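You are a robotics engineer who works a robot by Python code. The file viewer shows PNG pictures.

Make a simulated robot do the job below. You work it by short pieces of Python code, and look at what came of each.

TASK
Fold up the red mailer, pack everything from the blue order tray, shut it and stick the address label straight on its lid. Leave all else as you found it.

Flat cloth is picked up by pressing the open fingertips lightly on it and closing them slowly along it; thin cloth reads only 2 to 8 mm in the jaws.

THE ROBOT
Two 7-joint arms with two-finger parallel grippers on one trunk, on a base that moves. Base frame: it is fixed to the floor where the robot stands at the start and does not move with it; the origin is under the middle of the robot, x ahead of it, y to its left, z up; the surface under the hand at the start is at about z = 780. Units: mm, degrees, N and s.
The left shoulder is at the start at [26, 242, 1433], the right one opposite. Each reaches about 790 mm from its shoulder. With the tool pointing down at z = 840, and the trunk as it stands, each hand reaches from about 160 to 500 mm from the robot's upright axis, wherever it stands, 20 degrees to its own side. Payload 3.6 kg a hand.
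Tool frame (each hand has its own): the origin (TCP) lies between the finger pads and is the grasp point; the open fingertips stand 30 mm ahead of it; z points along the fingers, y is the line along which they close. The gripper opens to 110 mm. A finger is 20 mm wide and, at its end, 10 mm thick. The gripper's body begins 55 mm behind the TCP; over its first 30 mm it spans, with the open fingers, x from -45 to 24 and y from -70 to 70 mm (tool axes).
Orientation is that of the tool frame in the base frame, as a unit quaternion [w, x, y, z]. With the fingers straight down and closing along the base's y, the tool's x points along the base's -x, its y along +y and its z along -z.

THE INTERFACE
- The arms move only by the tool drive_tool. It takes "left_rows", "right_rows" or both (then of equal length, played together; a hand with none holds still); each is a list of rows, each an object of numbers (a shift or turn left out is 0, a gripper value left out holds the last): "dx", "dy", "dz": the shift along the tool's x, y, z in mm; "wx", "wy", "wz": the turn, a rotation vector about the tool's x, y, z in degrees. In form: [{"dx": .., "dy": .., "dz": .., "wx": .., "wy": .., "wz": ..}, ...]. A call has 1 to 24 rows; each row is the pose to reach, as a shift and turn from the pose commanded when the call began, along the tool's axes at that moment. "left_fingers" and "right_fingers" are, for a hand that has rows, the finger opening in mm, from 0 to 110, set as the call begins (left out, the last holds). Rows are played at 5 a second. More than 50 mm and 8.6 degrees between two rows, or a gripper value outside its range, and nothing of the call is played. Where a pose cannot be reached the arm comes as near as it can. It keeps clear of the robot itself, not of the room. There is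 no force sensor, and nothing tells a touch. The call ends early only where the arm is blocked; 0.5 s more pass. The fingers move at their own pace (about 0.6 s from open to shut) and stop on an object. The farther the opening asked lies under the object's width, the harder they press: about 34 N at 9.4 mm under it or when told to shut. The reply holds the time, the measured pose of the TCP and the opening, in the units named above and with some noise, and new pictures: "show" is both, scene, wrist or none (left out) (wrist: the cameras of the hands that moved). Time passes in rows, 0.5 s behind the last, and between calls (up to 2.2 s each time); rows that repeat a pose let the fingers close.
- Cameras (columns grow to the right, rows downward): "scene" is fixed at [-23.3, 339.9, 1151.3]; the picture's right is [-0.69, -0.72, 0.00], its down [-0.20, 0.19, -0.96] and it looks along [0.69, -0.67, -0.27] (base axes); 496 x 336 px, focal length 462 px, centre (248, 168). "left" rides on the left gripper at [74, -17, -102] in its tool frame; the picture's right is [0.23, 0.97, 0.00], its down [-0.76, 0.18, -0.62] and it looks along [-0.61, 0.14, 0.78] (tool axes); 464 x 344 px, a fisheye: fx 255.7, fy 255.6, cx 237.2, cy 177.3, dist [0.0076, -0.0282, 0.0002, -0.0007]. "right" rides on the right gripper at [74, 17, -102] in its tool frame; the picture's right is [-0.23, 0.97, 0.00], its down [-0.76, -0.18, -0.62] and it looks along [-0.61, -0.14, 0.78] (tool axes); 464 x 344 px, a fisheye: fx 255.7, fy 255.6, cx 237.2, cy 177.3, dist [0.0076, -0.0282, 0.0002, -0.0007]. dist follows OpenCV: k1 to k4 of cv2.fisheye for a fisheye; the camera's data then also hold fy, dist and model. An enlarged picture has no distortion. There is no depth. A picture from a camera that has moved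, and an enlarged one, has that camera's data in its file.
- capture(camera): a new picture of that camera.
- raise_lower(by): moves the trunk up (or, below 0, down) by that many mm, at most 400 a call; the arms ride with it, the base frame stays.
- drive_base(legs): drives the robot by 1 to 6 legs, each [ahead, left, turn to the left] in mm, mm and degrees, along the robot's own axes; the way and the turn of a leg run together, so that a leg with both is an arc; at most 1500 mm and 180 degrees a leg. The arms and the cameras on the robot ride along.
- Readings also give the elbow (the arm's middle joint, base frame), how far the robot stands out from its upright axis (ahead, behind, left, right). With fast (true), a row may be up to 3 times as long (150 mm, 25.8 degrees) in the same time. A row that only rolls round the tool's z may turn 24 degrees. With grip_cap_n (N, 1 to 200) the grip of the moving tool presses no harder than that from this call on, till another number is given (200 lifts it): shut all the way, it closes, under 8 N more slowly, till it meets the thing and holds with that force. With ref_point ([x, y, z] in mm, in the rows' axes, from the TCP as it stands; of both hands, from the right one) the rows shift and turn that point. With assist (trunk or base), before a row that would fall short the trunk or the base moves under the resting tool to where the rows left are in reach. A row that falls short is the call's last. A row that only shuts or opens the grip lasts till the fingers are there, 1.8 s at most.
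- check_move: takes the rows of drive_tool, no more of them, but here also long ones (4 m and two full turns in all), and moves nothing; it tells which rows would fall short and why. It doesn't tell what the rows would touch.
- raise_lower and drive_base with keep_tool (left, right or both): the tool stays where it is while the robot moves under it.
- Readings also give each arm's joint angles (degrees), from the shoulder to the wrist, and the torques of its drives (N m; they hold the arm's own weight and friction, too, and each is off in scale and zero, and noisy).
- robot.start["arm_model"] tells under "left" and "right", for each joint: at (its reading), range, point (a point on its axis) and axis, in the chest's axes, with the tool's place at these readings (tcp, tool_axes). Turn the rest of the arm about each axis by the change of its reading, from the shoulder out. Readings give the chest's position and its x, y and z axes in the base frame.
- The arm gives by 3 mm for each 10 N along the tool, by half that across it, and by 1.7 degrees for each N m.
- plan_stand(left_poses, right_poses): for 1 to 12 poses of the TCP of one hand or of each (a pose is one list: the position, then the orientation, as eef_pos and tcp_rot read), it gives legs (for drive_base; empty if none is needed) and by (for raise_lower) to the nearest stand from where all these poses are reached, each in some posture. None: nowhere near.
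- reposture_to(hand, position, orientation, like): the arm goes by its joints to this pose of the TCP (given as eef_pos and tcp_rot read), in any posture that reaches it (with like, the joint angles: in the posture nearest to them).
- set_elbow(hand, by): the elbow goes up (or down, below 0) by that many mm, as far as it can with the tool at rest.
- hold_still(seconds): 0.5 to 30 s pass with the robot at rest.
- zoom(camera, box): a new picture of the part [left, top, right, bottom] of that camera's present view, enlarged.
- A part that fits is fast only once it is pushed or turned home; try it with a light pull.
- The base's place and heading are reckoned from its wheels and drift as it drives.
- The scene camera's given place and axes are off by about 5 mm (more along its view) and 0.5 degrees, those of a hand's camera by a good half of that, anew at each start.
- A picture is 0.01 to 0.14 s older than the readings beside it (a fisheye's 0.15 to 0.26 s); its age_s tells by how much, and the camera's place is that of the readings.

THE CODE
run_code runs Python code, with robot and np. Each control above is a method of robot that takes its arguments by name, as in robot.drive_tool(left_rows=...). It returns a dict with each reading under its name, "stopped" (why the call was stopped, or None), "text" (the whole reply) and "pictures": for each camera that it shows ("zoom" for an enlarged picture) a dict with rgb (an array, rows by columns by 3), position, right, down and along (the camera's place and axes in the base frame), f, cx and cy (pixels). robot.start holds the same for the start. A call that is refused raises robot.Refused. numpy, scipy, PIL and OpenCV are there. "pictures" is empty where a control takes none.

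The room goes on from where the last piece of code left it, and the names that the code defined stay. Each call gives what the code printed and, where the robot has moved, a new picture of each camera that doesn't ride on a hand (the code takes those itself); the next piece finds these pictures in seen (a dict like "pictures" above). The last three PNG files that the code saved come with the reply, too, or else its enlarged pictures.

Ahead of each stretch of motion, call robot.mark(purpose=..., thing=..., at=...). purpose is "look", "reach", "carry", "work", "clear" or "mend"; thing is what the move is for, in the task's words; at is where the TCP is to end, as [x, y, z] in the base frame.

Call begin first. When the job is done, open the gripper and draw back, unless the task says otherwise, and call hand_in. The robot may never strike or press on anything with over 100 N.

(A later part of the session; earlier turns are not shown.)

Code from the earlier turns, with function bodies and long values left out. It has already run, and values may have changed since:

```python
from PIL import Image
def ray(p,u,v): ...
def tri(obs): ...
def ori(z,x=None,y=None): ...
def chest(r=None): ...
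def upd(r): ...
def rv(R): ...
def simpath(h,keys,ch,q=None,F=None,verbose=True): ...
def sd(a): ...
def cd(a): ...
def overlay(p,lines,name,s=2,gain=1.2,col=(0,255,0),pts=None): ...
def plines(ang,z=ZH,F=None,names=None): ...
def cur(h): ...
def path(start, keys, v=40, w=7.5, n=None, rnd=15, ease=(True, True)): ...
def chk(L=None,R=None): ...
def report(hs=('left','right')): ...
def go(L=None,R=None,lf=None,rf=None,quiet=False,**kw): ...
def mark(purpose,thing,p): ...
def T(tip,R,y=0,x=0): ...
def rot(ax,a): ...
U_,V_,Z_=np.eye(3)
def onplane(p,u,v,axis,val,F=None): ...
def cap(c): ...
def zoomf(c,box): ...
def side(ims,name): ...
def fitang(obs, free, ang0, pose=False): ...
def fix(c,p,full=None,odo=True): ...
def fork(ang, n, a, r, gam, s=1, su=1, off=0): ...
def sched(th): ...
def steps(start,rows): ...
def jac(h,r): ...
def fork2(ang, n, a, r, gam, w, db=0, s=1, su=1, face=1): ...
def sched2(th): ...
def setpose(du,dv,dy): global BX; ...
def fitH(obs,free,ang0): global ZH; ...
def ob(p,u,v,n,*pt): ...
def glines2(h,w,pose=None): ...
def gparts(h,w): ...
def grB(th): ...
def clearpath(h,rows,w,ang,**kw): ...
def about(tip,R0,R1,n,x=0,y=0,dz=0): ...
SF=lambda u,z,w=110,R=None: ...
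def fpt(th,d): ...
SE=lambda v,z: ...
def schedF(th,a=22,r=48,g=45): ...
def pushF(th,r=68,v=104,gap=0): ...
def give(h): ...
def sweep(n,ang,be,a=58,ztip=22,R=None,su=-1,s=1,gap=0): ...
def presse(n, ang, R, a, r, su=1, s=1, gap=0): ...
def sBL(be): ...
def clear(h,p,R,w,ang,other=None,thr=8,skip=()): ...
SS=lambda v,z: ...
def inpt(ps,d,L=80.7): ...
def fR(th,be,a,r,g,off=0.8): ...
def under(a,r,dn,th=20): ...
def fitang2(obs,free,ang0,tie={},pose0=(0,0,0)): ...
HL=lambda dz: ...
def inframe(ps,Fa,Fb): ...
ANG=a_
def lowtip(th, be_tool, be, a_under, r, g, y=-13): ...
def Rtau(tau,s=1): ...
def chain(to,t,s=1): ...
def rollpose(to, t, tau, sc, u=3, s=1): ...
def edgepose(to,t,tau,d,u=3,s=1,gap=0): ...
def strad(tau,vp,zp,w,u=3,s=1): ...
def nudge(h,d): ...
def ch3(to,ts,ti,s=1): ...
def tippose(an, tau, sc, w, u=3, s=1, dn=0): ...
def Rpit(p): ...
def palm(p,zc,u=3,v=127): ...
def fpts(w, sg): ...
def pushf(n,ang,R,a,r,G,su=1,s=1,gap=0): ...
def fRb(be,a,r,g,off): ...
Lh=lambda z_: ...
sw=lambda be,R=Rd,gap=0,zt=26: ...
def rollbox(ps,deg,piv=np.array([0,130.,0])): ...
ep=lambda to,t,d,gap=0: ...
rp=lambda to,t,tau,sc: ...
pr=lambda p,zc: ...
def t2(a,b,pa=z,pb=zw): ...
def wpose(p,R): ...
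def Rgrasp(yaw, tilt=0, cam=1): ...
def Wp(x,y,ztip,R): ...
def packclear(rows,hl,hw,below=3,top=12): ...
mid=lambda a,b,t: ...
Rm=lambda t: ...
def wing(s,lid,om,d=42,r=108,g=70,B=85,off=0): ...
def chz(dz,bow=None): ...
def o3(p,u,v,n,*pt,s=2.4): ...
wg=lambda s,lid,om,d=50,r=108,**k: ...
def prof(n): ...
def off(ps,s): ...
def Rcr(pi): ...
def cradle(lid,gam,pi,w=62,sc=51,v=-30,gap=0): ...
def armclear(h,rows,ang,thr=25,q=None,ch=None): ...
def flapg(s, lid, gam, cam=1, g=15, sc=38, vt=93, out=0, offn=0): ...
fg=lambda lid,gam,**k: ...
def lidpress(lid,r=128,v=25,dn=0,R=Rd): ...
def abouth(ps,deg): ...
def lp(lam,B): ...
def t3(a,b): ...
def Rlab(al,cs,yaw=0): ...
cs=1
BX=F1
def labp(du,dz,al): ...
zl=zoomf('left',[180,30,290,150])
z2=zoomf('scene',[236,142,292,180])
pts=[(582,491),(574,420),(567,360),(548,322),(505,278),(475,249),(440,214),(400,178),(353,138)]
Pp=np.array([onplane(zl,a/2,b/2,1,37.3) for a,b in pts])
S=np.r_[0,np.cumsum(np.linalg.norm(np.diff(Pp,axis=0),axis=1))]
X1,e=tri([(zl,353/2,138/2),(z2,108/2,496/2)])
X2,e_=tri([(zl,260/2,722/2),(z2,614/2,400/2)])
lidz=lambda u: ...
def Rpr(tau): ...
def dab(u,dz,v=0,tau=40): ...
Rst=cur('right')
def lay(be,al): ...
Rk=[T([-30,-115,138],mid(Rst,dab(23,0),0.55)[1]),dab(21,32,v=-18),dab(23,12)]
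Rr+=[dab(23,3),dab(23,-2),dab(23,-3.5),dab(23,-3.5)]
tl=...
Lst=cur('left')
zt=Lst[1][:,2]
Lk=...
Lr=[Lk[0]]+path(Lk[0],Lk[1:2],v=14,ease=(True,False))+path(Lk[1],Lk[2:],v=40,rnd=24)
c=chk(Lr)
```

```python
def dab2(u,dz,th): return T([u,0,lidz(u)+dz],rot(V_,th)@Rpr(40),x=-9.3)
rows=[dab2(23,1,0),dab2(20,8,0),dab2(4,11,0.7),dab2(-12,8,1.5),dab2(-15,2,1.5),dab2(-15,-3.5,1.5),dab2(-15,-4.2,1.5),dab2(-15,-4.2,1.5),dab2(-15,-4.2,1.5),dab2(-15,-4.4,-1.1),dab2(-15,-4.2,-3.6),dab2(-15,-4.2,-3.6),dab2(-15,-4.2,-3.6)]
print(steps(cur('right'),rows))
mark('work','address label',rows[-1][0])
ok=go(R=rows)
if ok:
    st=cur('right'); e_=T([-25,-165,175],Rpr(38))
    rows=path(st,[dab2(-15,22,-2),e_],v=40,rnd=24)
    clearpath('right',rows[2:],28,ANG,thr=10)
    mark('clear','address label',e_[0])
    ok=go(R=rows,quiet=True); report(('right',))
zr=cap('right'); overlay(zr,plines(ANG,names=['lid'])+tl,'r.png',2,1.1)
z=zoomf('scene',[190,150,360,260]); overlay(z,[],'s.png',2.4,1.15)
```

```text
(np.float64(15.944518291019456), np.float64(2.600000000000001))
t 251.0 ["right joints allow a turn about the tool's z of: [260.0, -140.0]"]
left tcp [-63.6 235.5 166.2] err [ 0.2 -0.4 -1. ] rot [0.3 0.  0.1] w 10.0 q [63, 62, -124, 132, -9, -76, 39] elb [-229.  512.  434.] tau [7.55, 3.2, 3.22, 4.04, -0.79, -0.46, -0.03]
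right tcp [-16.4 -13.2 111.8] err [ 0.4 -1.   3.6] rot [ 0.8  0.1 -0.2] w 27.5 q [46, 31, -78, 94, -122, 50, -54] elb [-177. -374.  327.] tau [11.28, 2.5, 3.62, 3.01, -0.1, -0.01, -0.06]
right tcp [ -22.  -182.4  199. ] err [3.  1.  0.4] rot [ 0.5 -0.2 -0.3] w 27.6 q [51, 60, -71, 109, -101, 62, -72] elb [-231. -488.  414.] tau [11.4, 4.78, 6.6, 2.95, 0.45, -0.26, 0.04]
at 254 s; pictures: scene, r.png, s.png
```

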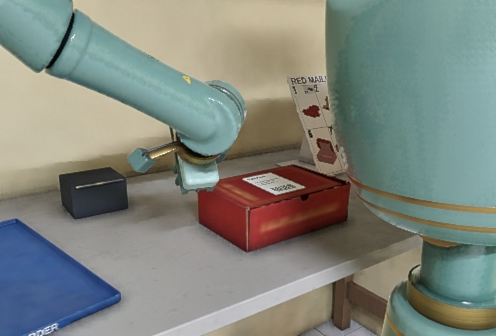

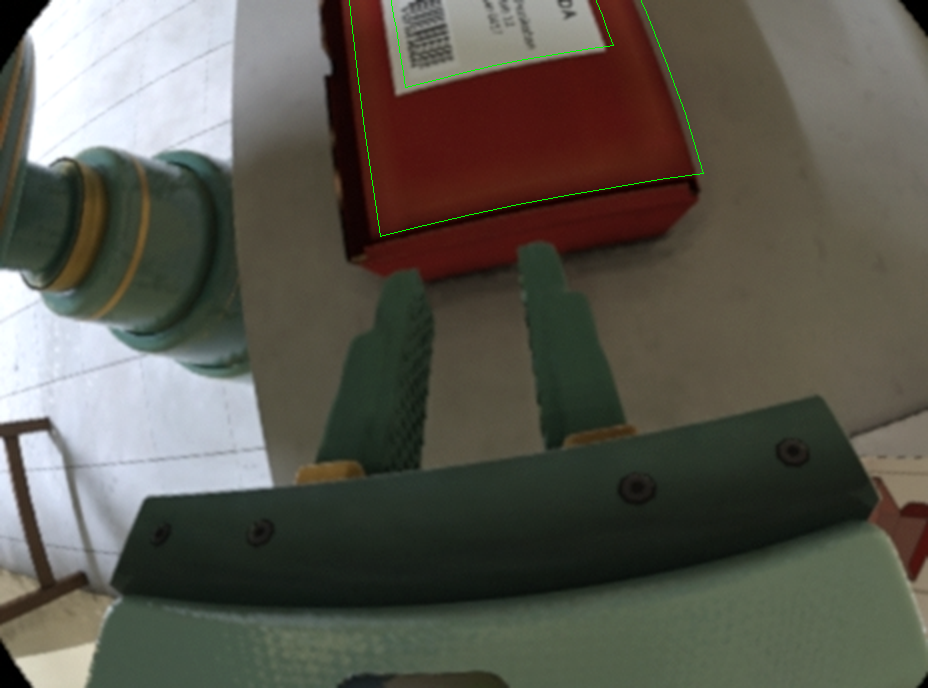

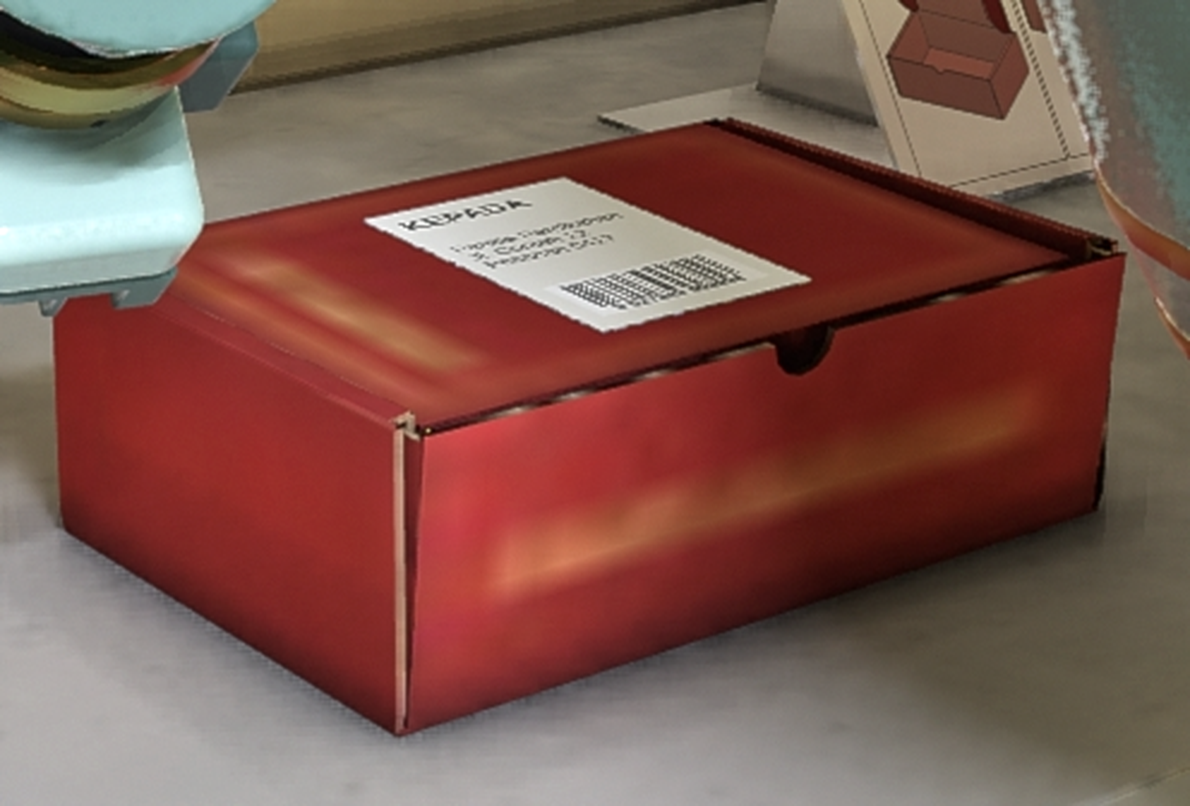

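```python
def onlid(p,a,b):
    c=BX.l(p['position']); d=ray(p,a,b)@BX.R; t=(lidz(0)-c[2])/d[2]
    for _ in range(4): t=(lidz((c+d*t)[0])-c[2])/d[2]
    return c+d*t
zq=zoomf('scene',[232,163,318,208]); overlay(zq,[],'l.png',2,1.1)
C={k:onlid(z,a/2.4,b/2.4) for k,(a,b) in dict(FL=(364,219),FR=(566,178),NR=(812,279),NL=(603,332),lidFR=(1069,253),lidBR=(707,124)).items()}
print({k:v[:2].round(1).tolist() for k,v in C.items()})
ax=(C['FL']+C['FR']-C['NL']-C['NR']); ay=(C['FL']+C['NL']-C['FR']-C['NR']); le=C['lidBR']-C['lidFR']
print('label yaw',np.degrees(np.arctan2(ax[1],ax[0])).round(1),(np.degrees(np.arctan2(ay[1],ay[0]))-90).round(1),'lid edge yaw',np.degrees(np.arctan2(le[1],le[0])).round(1),'centre',np.mean([C[k] for k in ('FL','FR','NR','NL')],0).round(1))
s1=robot.capture(camera='scene')['pictures']['scene']
side([Image.fromarray(robot.start['pictures']['scene']['rgb']).resize((893,605),Image.LANCZOS),Image.fromarray(s1['rgb']).resize((893,605),Image.LANCZOS)],'w.png')
zw=cap('left'); overlay(zw,[],'r.png',2,1.0)
```

```text
{'FL': [63.3, 35.0], 'FR': [61.7, -41.1], 'NR': [-54.4, -38.4], 'NL': [-55.1, 38.6], 'lidFR': [-79.7, -116.4], 'lidBR': [83.0, -117.5]}
label yaw -1.6 -0.3 lid edge yaw -0.4 centre [ 3.9 -1.5 83.9]
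at 254 s; pictures: l.png, w.png, r.png
```

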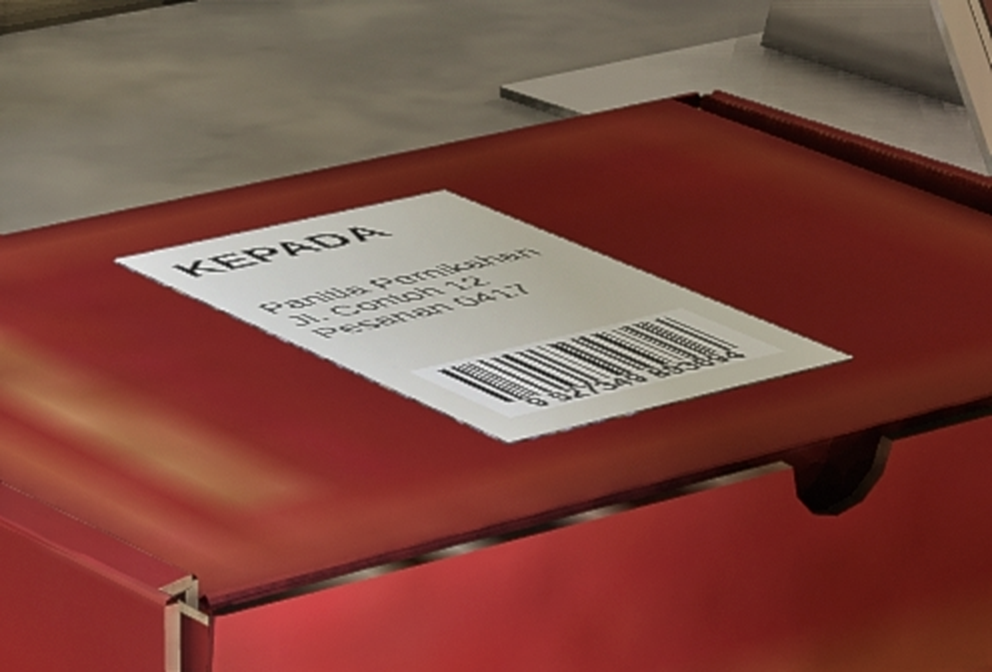

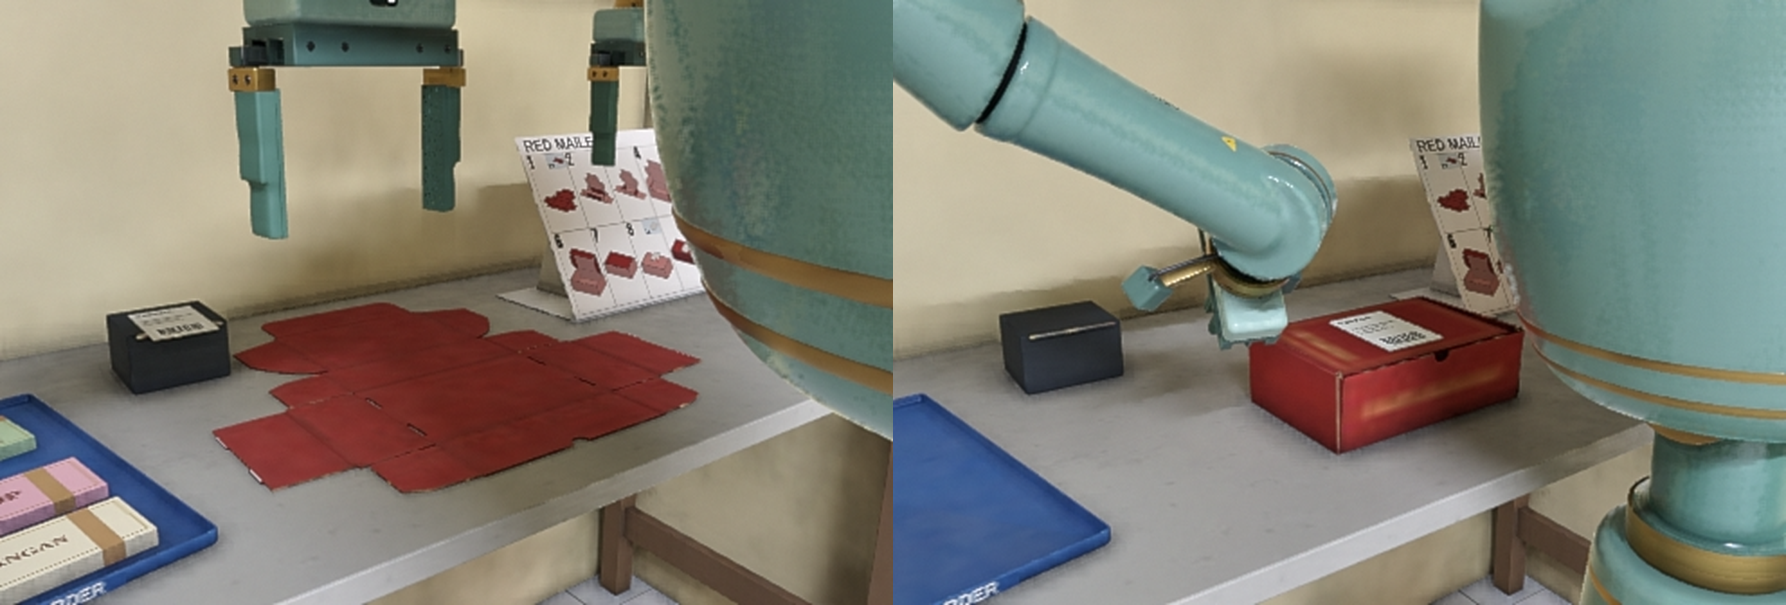

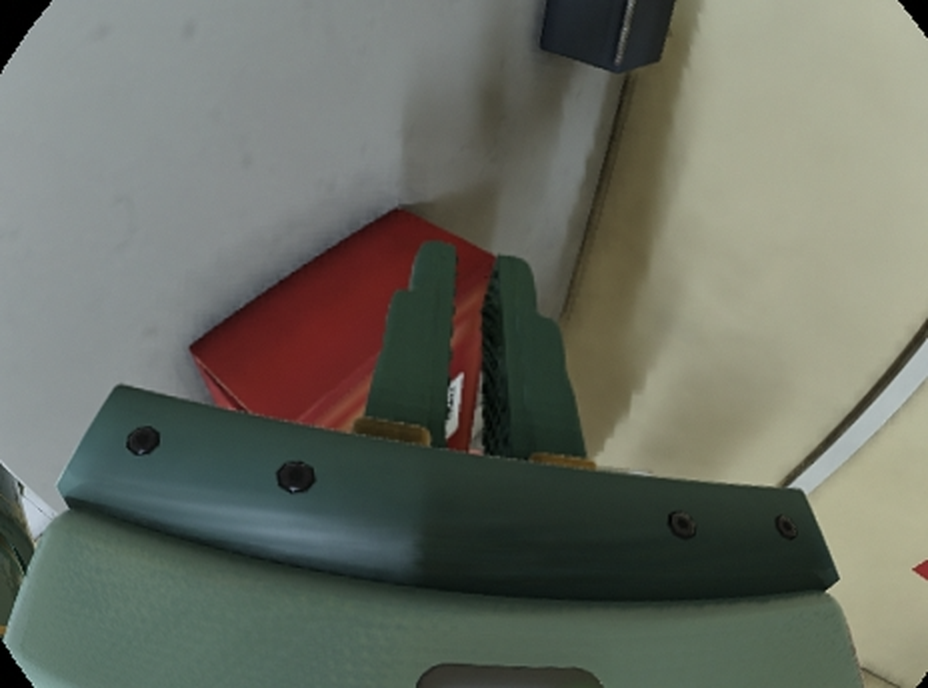

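```python
Lst,Rst=cur('left'),cur('right')
Le=(Lst[0]+[15,45,45],Lst[1]); Re_=(Rst[0]+[0,-50,40],Rst[1])
Lr=path(Lst,[Le],v=30); Rr=path(Rst,[Re_],v=30,n=len(Lr))
print(clear('left',*Le,80,ANG,thr=40),clear('right',*Re_,80,ANG,thr=40))
c=chk(Lr,Rr)
if 'every row' in c['text']:
    mark('clear','red mailer',Le[0])
    ok=go(L=Lr,R=Rr,lf=80,rf=80)
upd(robot.hold_still(seconds=3))
z3=zoomf('scene',[190,150,360,260]); overlay(z3,[],'s.png',2.4,1.15)
zr=cap('right'); overlay(zr,[],'r.png',2,1.2)
```

```text
{} {}
every row is in reach
t 255.0 ["left joints allow a turn about the tool's z of: [210.0, -150.0]", "right joints allow a turn about the tool's z of: [250.0, -90.0]"]
left tcp [-49.4 282.7 210.8] err [-0.6  1.8 -1.4] rot [ 0.5  0.1 -0.2] w 80.4 q [70, 77, -122, 137, -8, -60, 27] elb [-281.  545.  477.] tau [6.68, 2.82, 3.85, 3.34, -0.79, -0.4, 0.0]
right tcp [ -24.3 -235.3  237.1] err [ 0.7 -1.9 -1.5] rot [ 0.5 -0.2 -0.3] w 80.1 q [53, 68, -68, 110, -94, 67, -81] elb [-257. -514.  448.] tau [11.15, 5.48, 6.64, 2.13, 0.44, -0.15, 0.04]
at 258 s; pictures: scene, s.png, r.png
```

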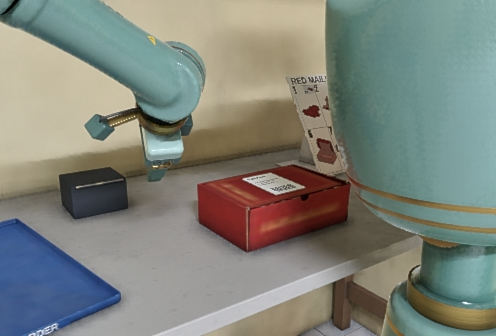

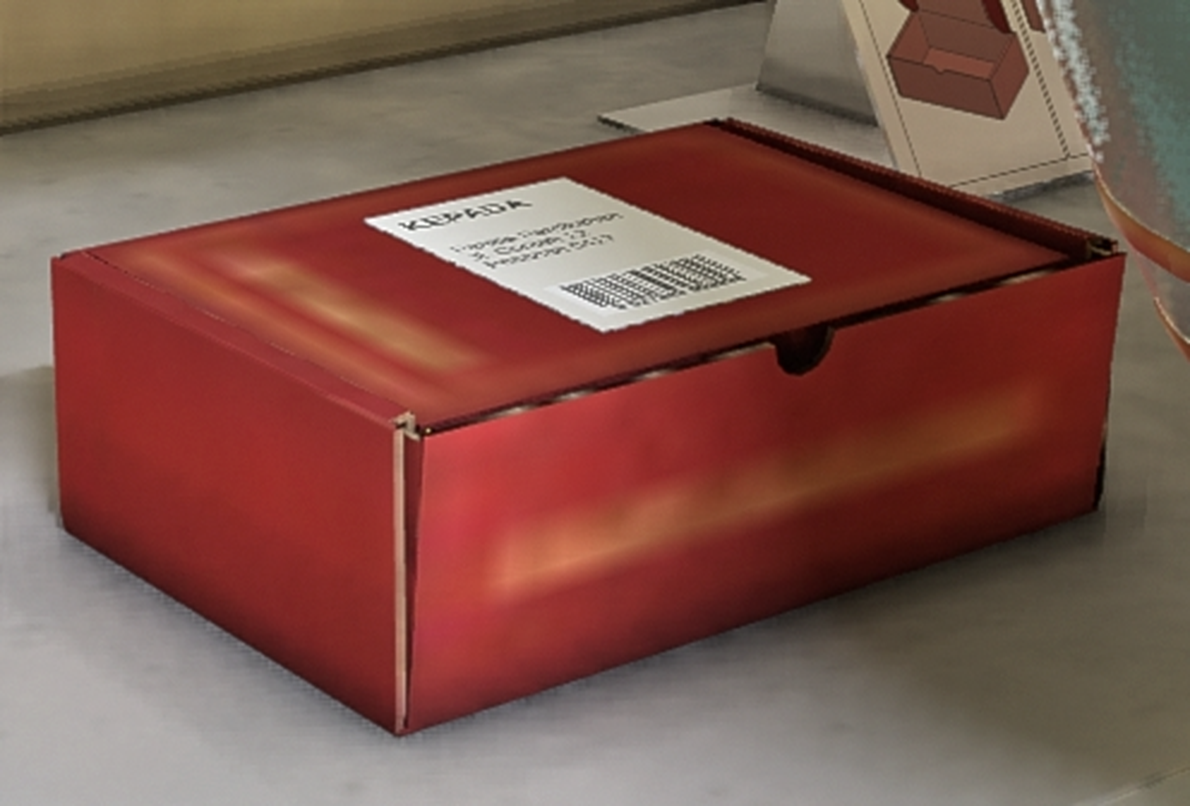

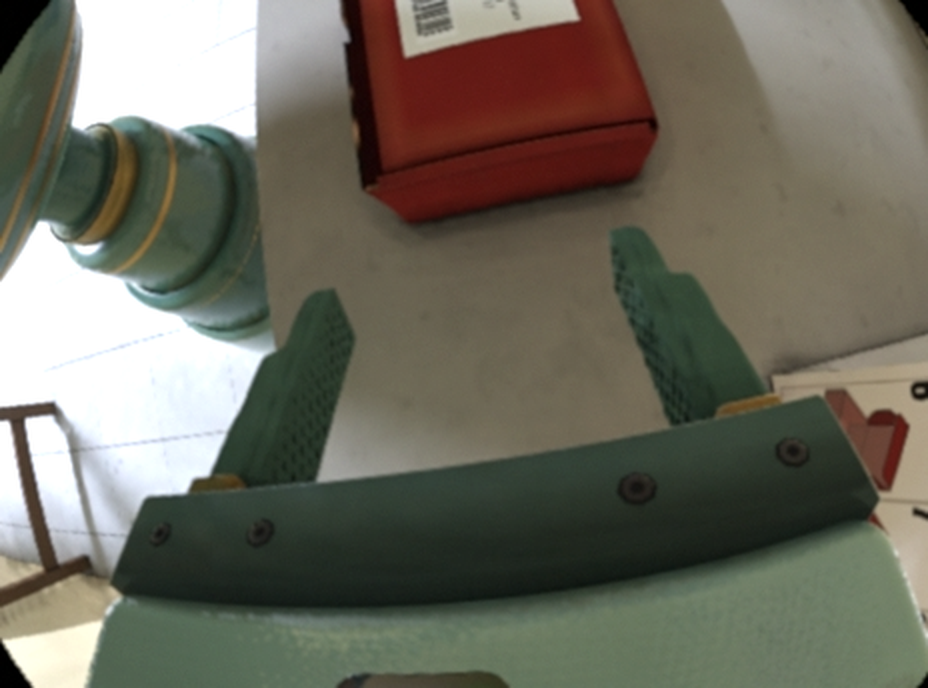

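Request:
hand_in()

```text
Handed in.
```

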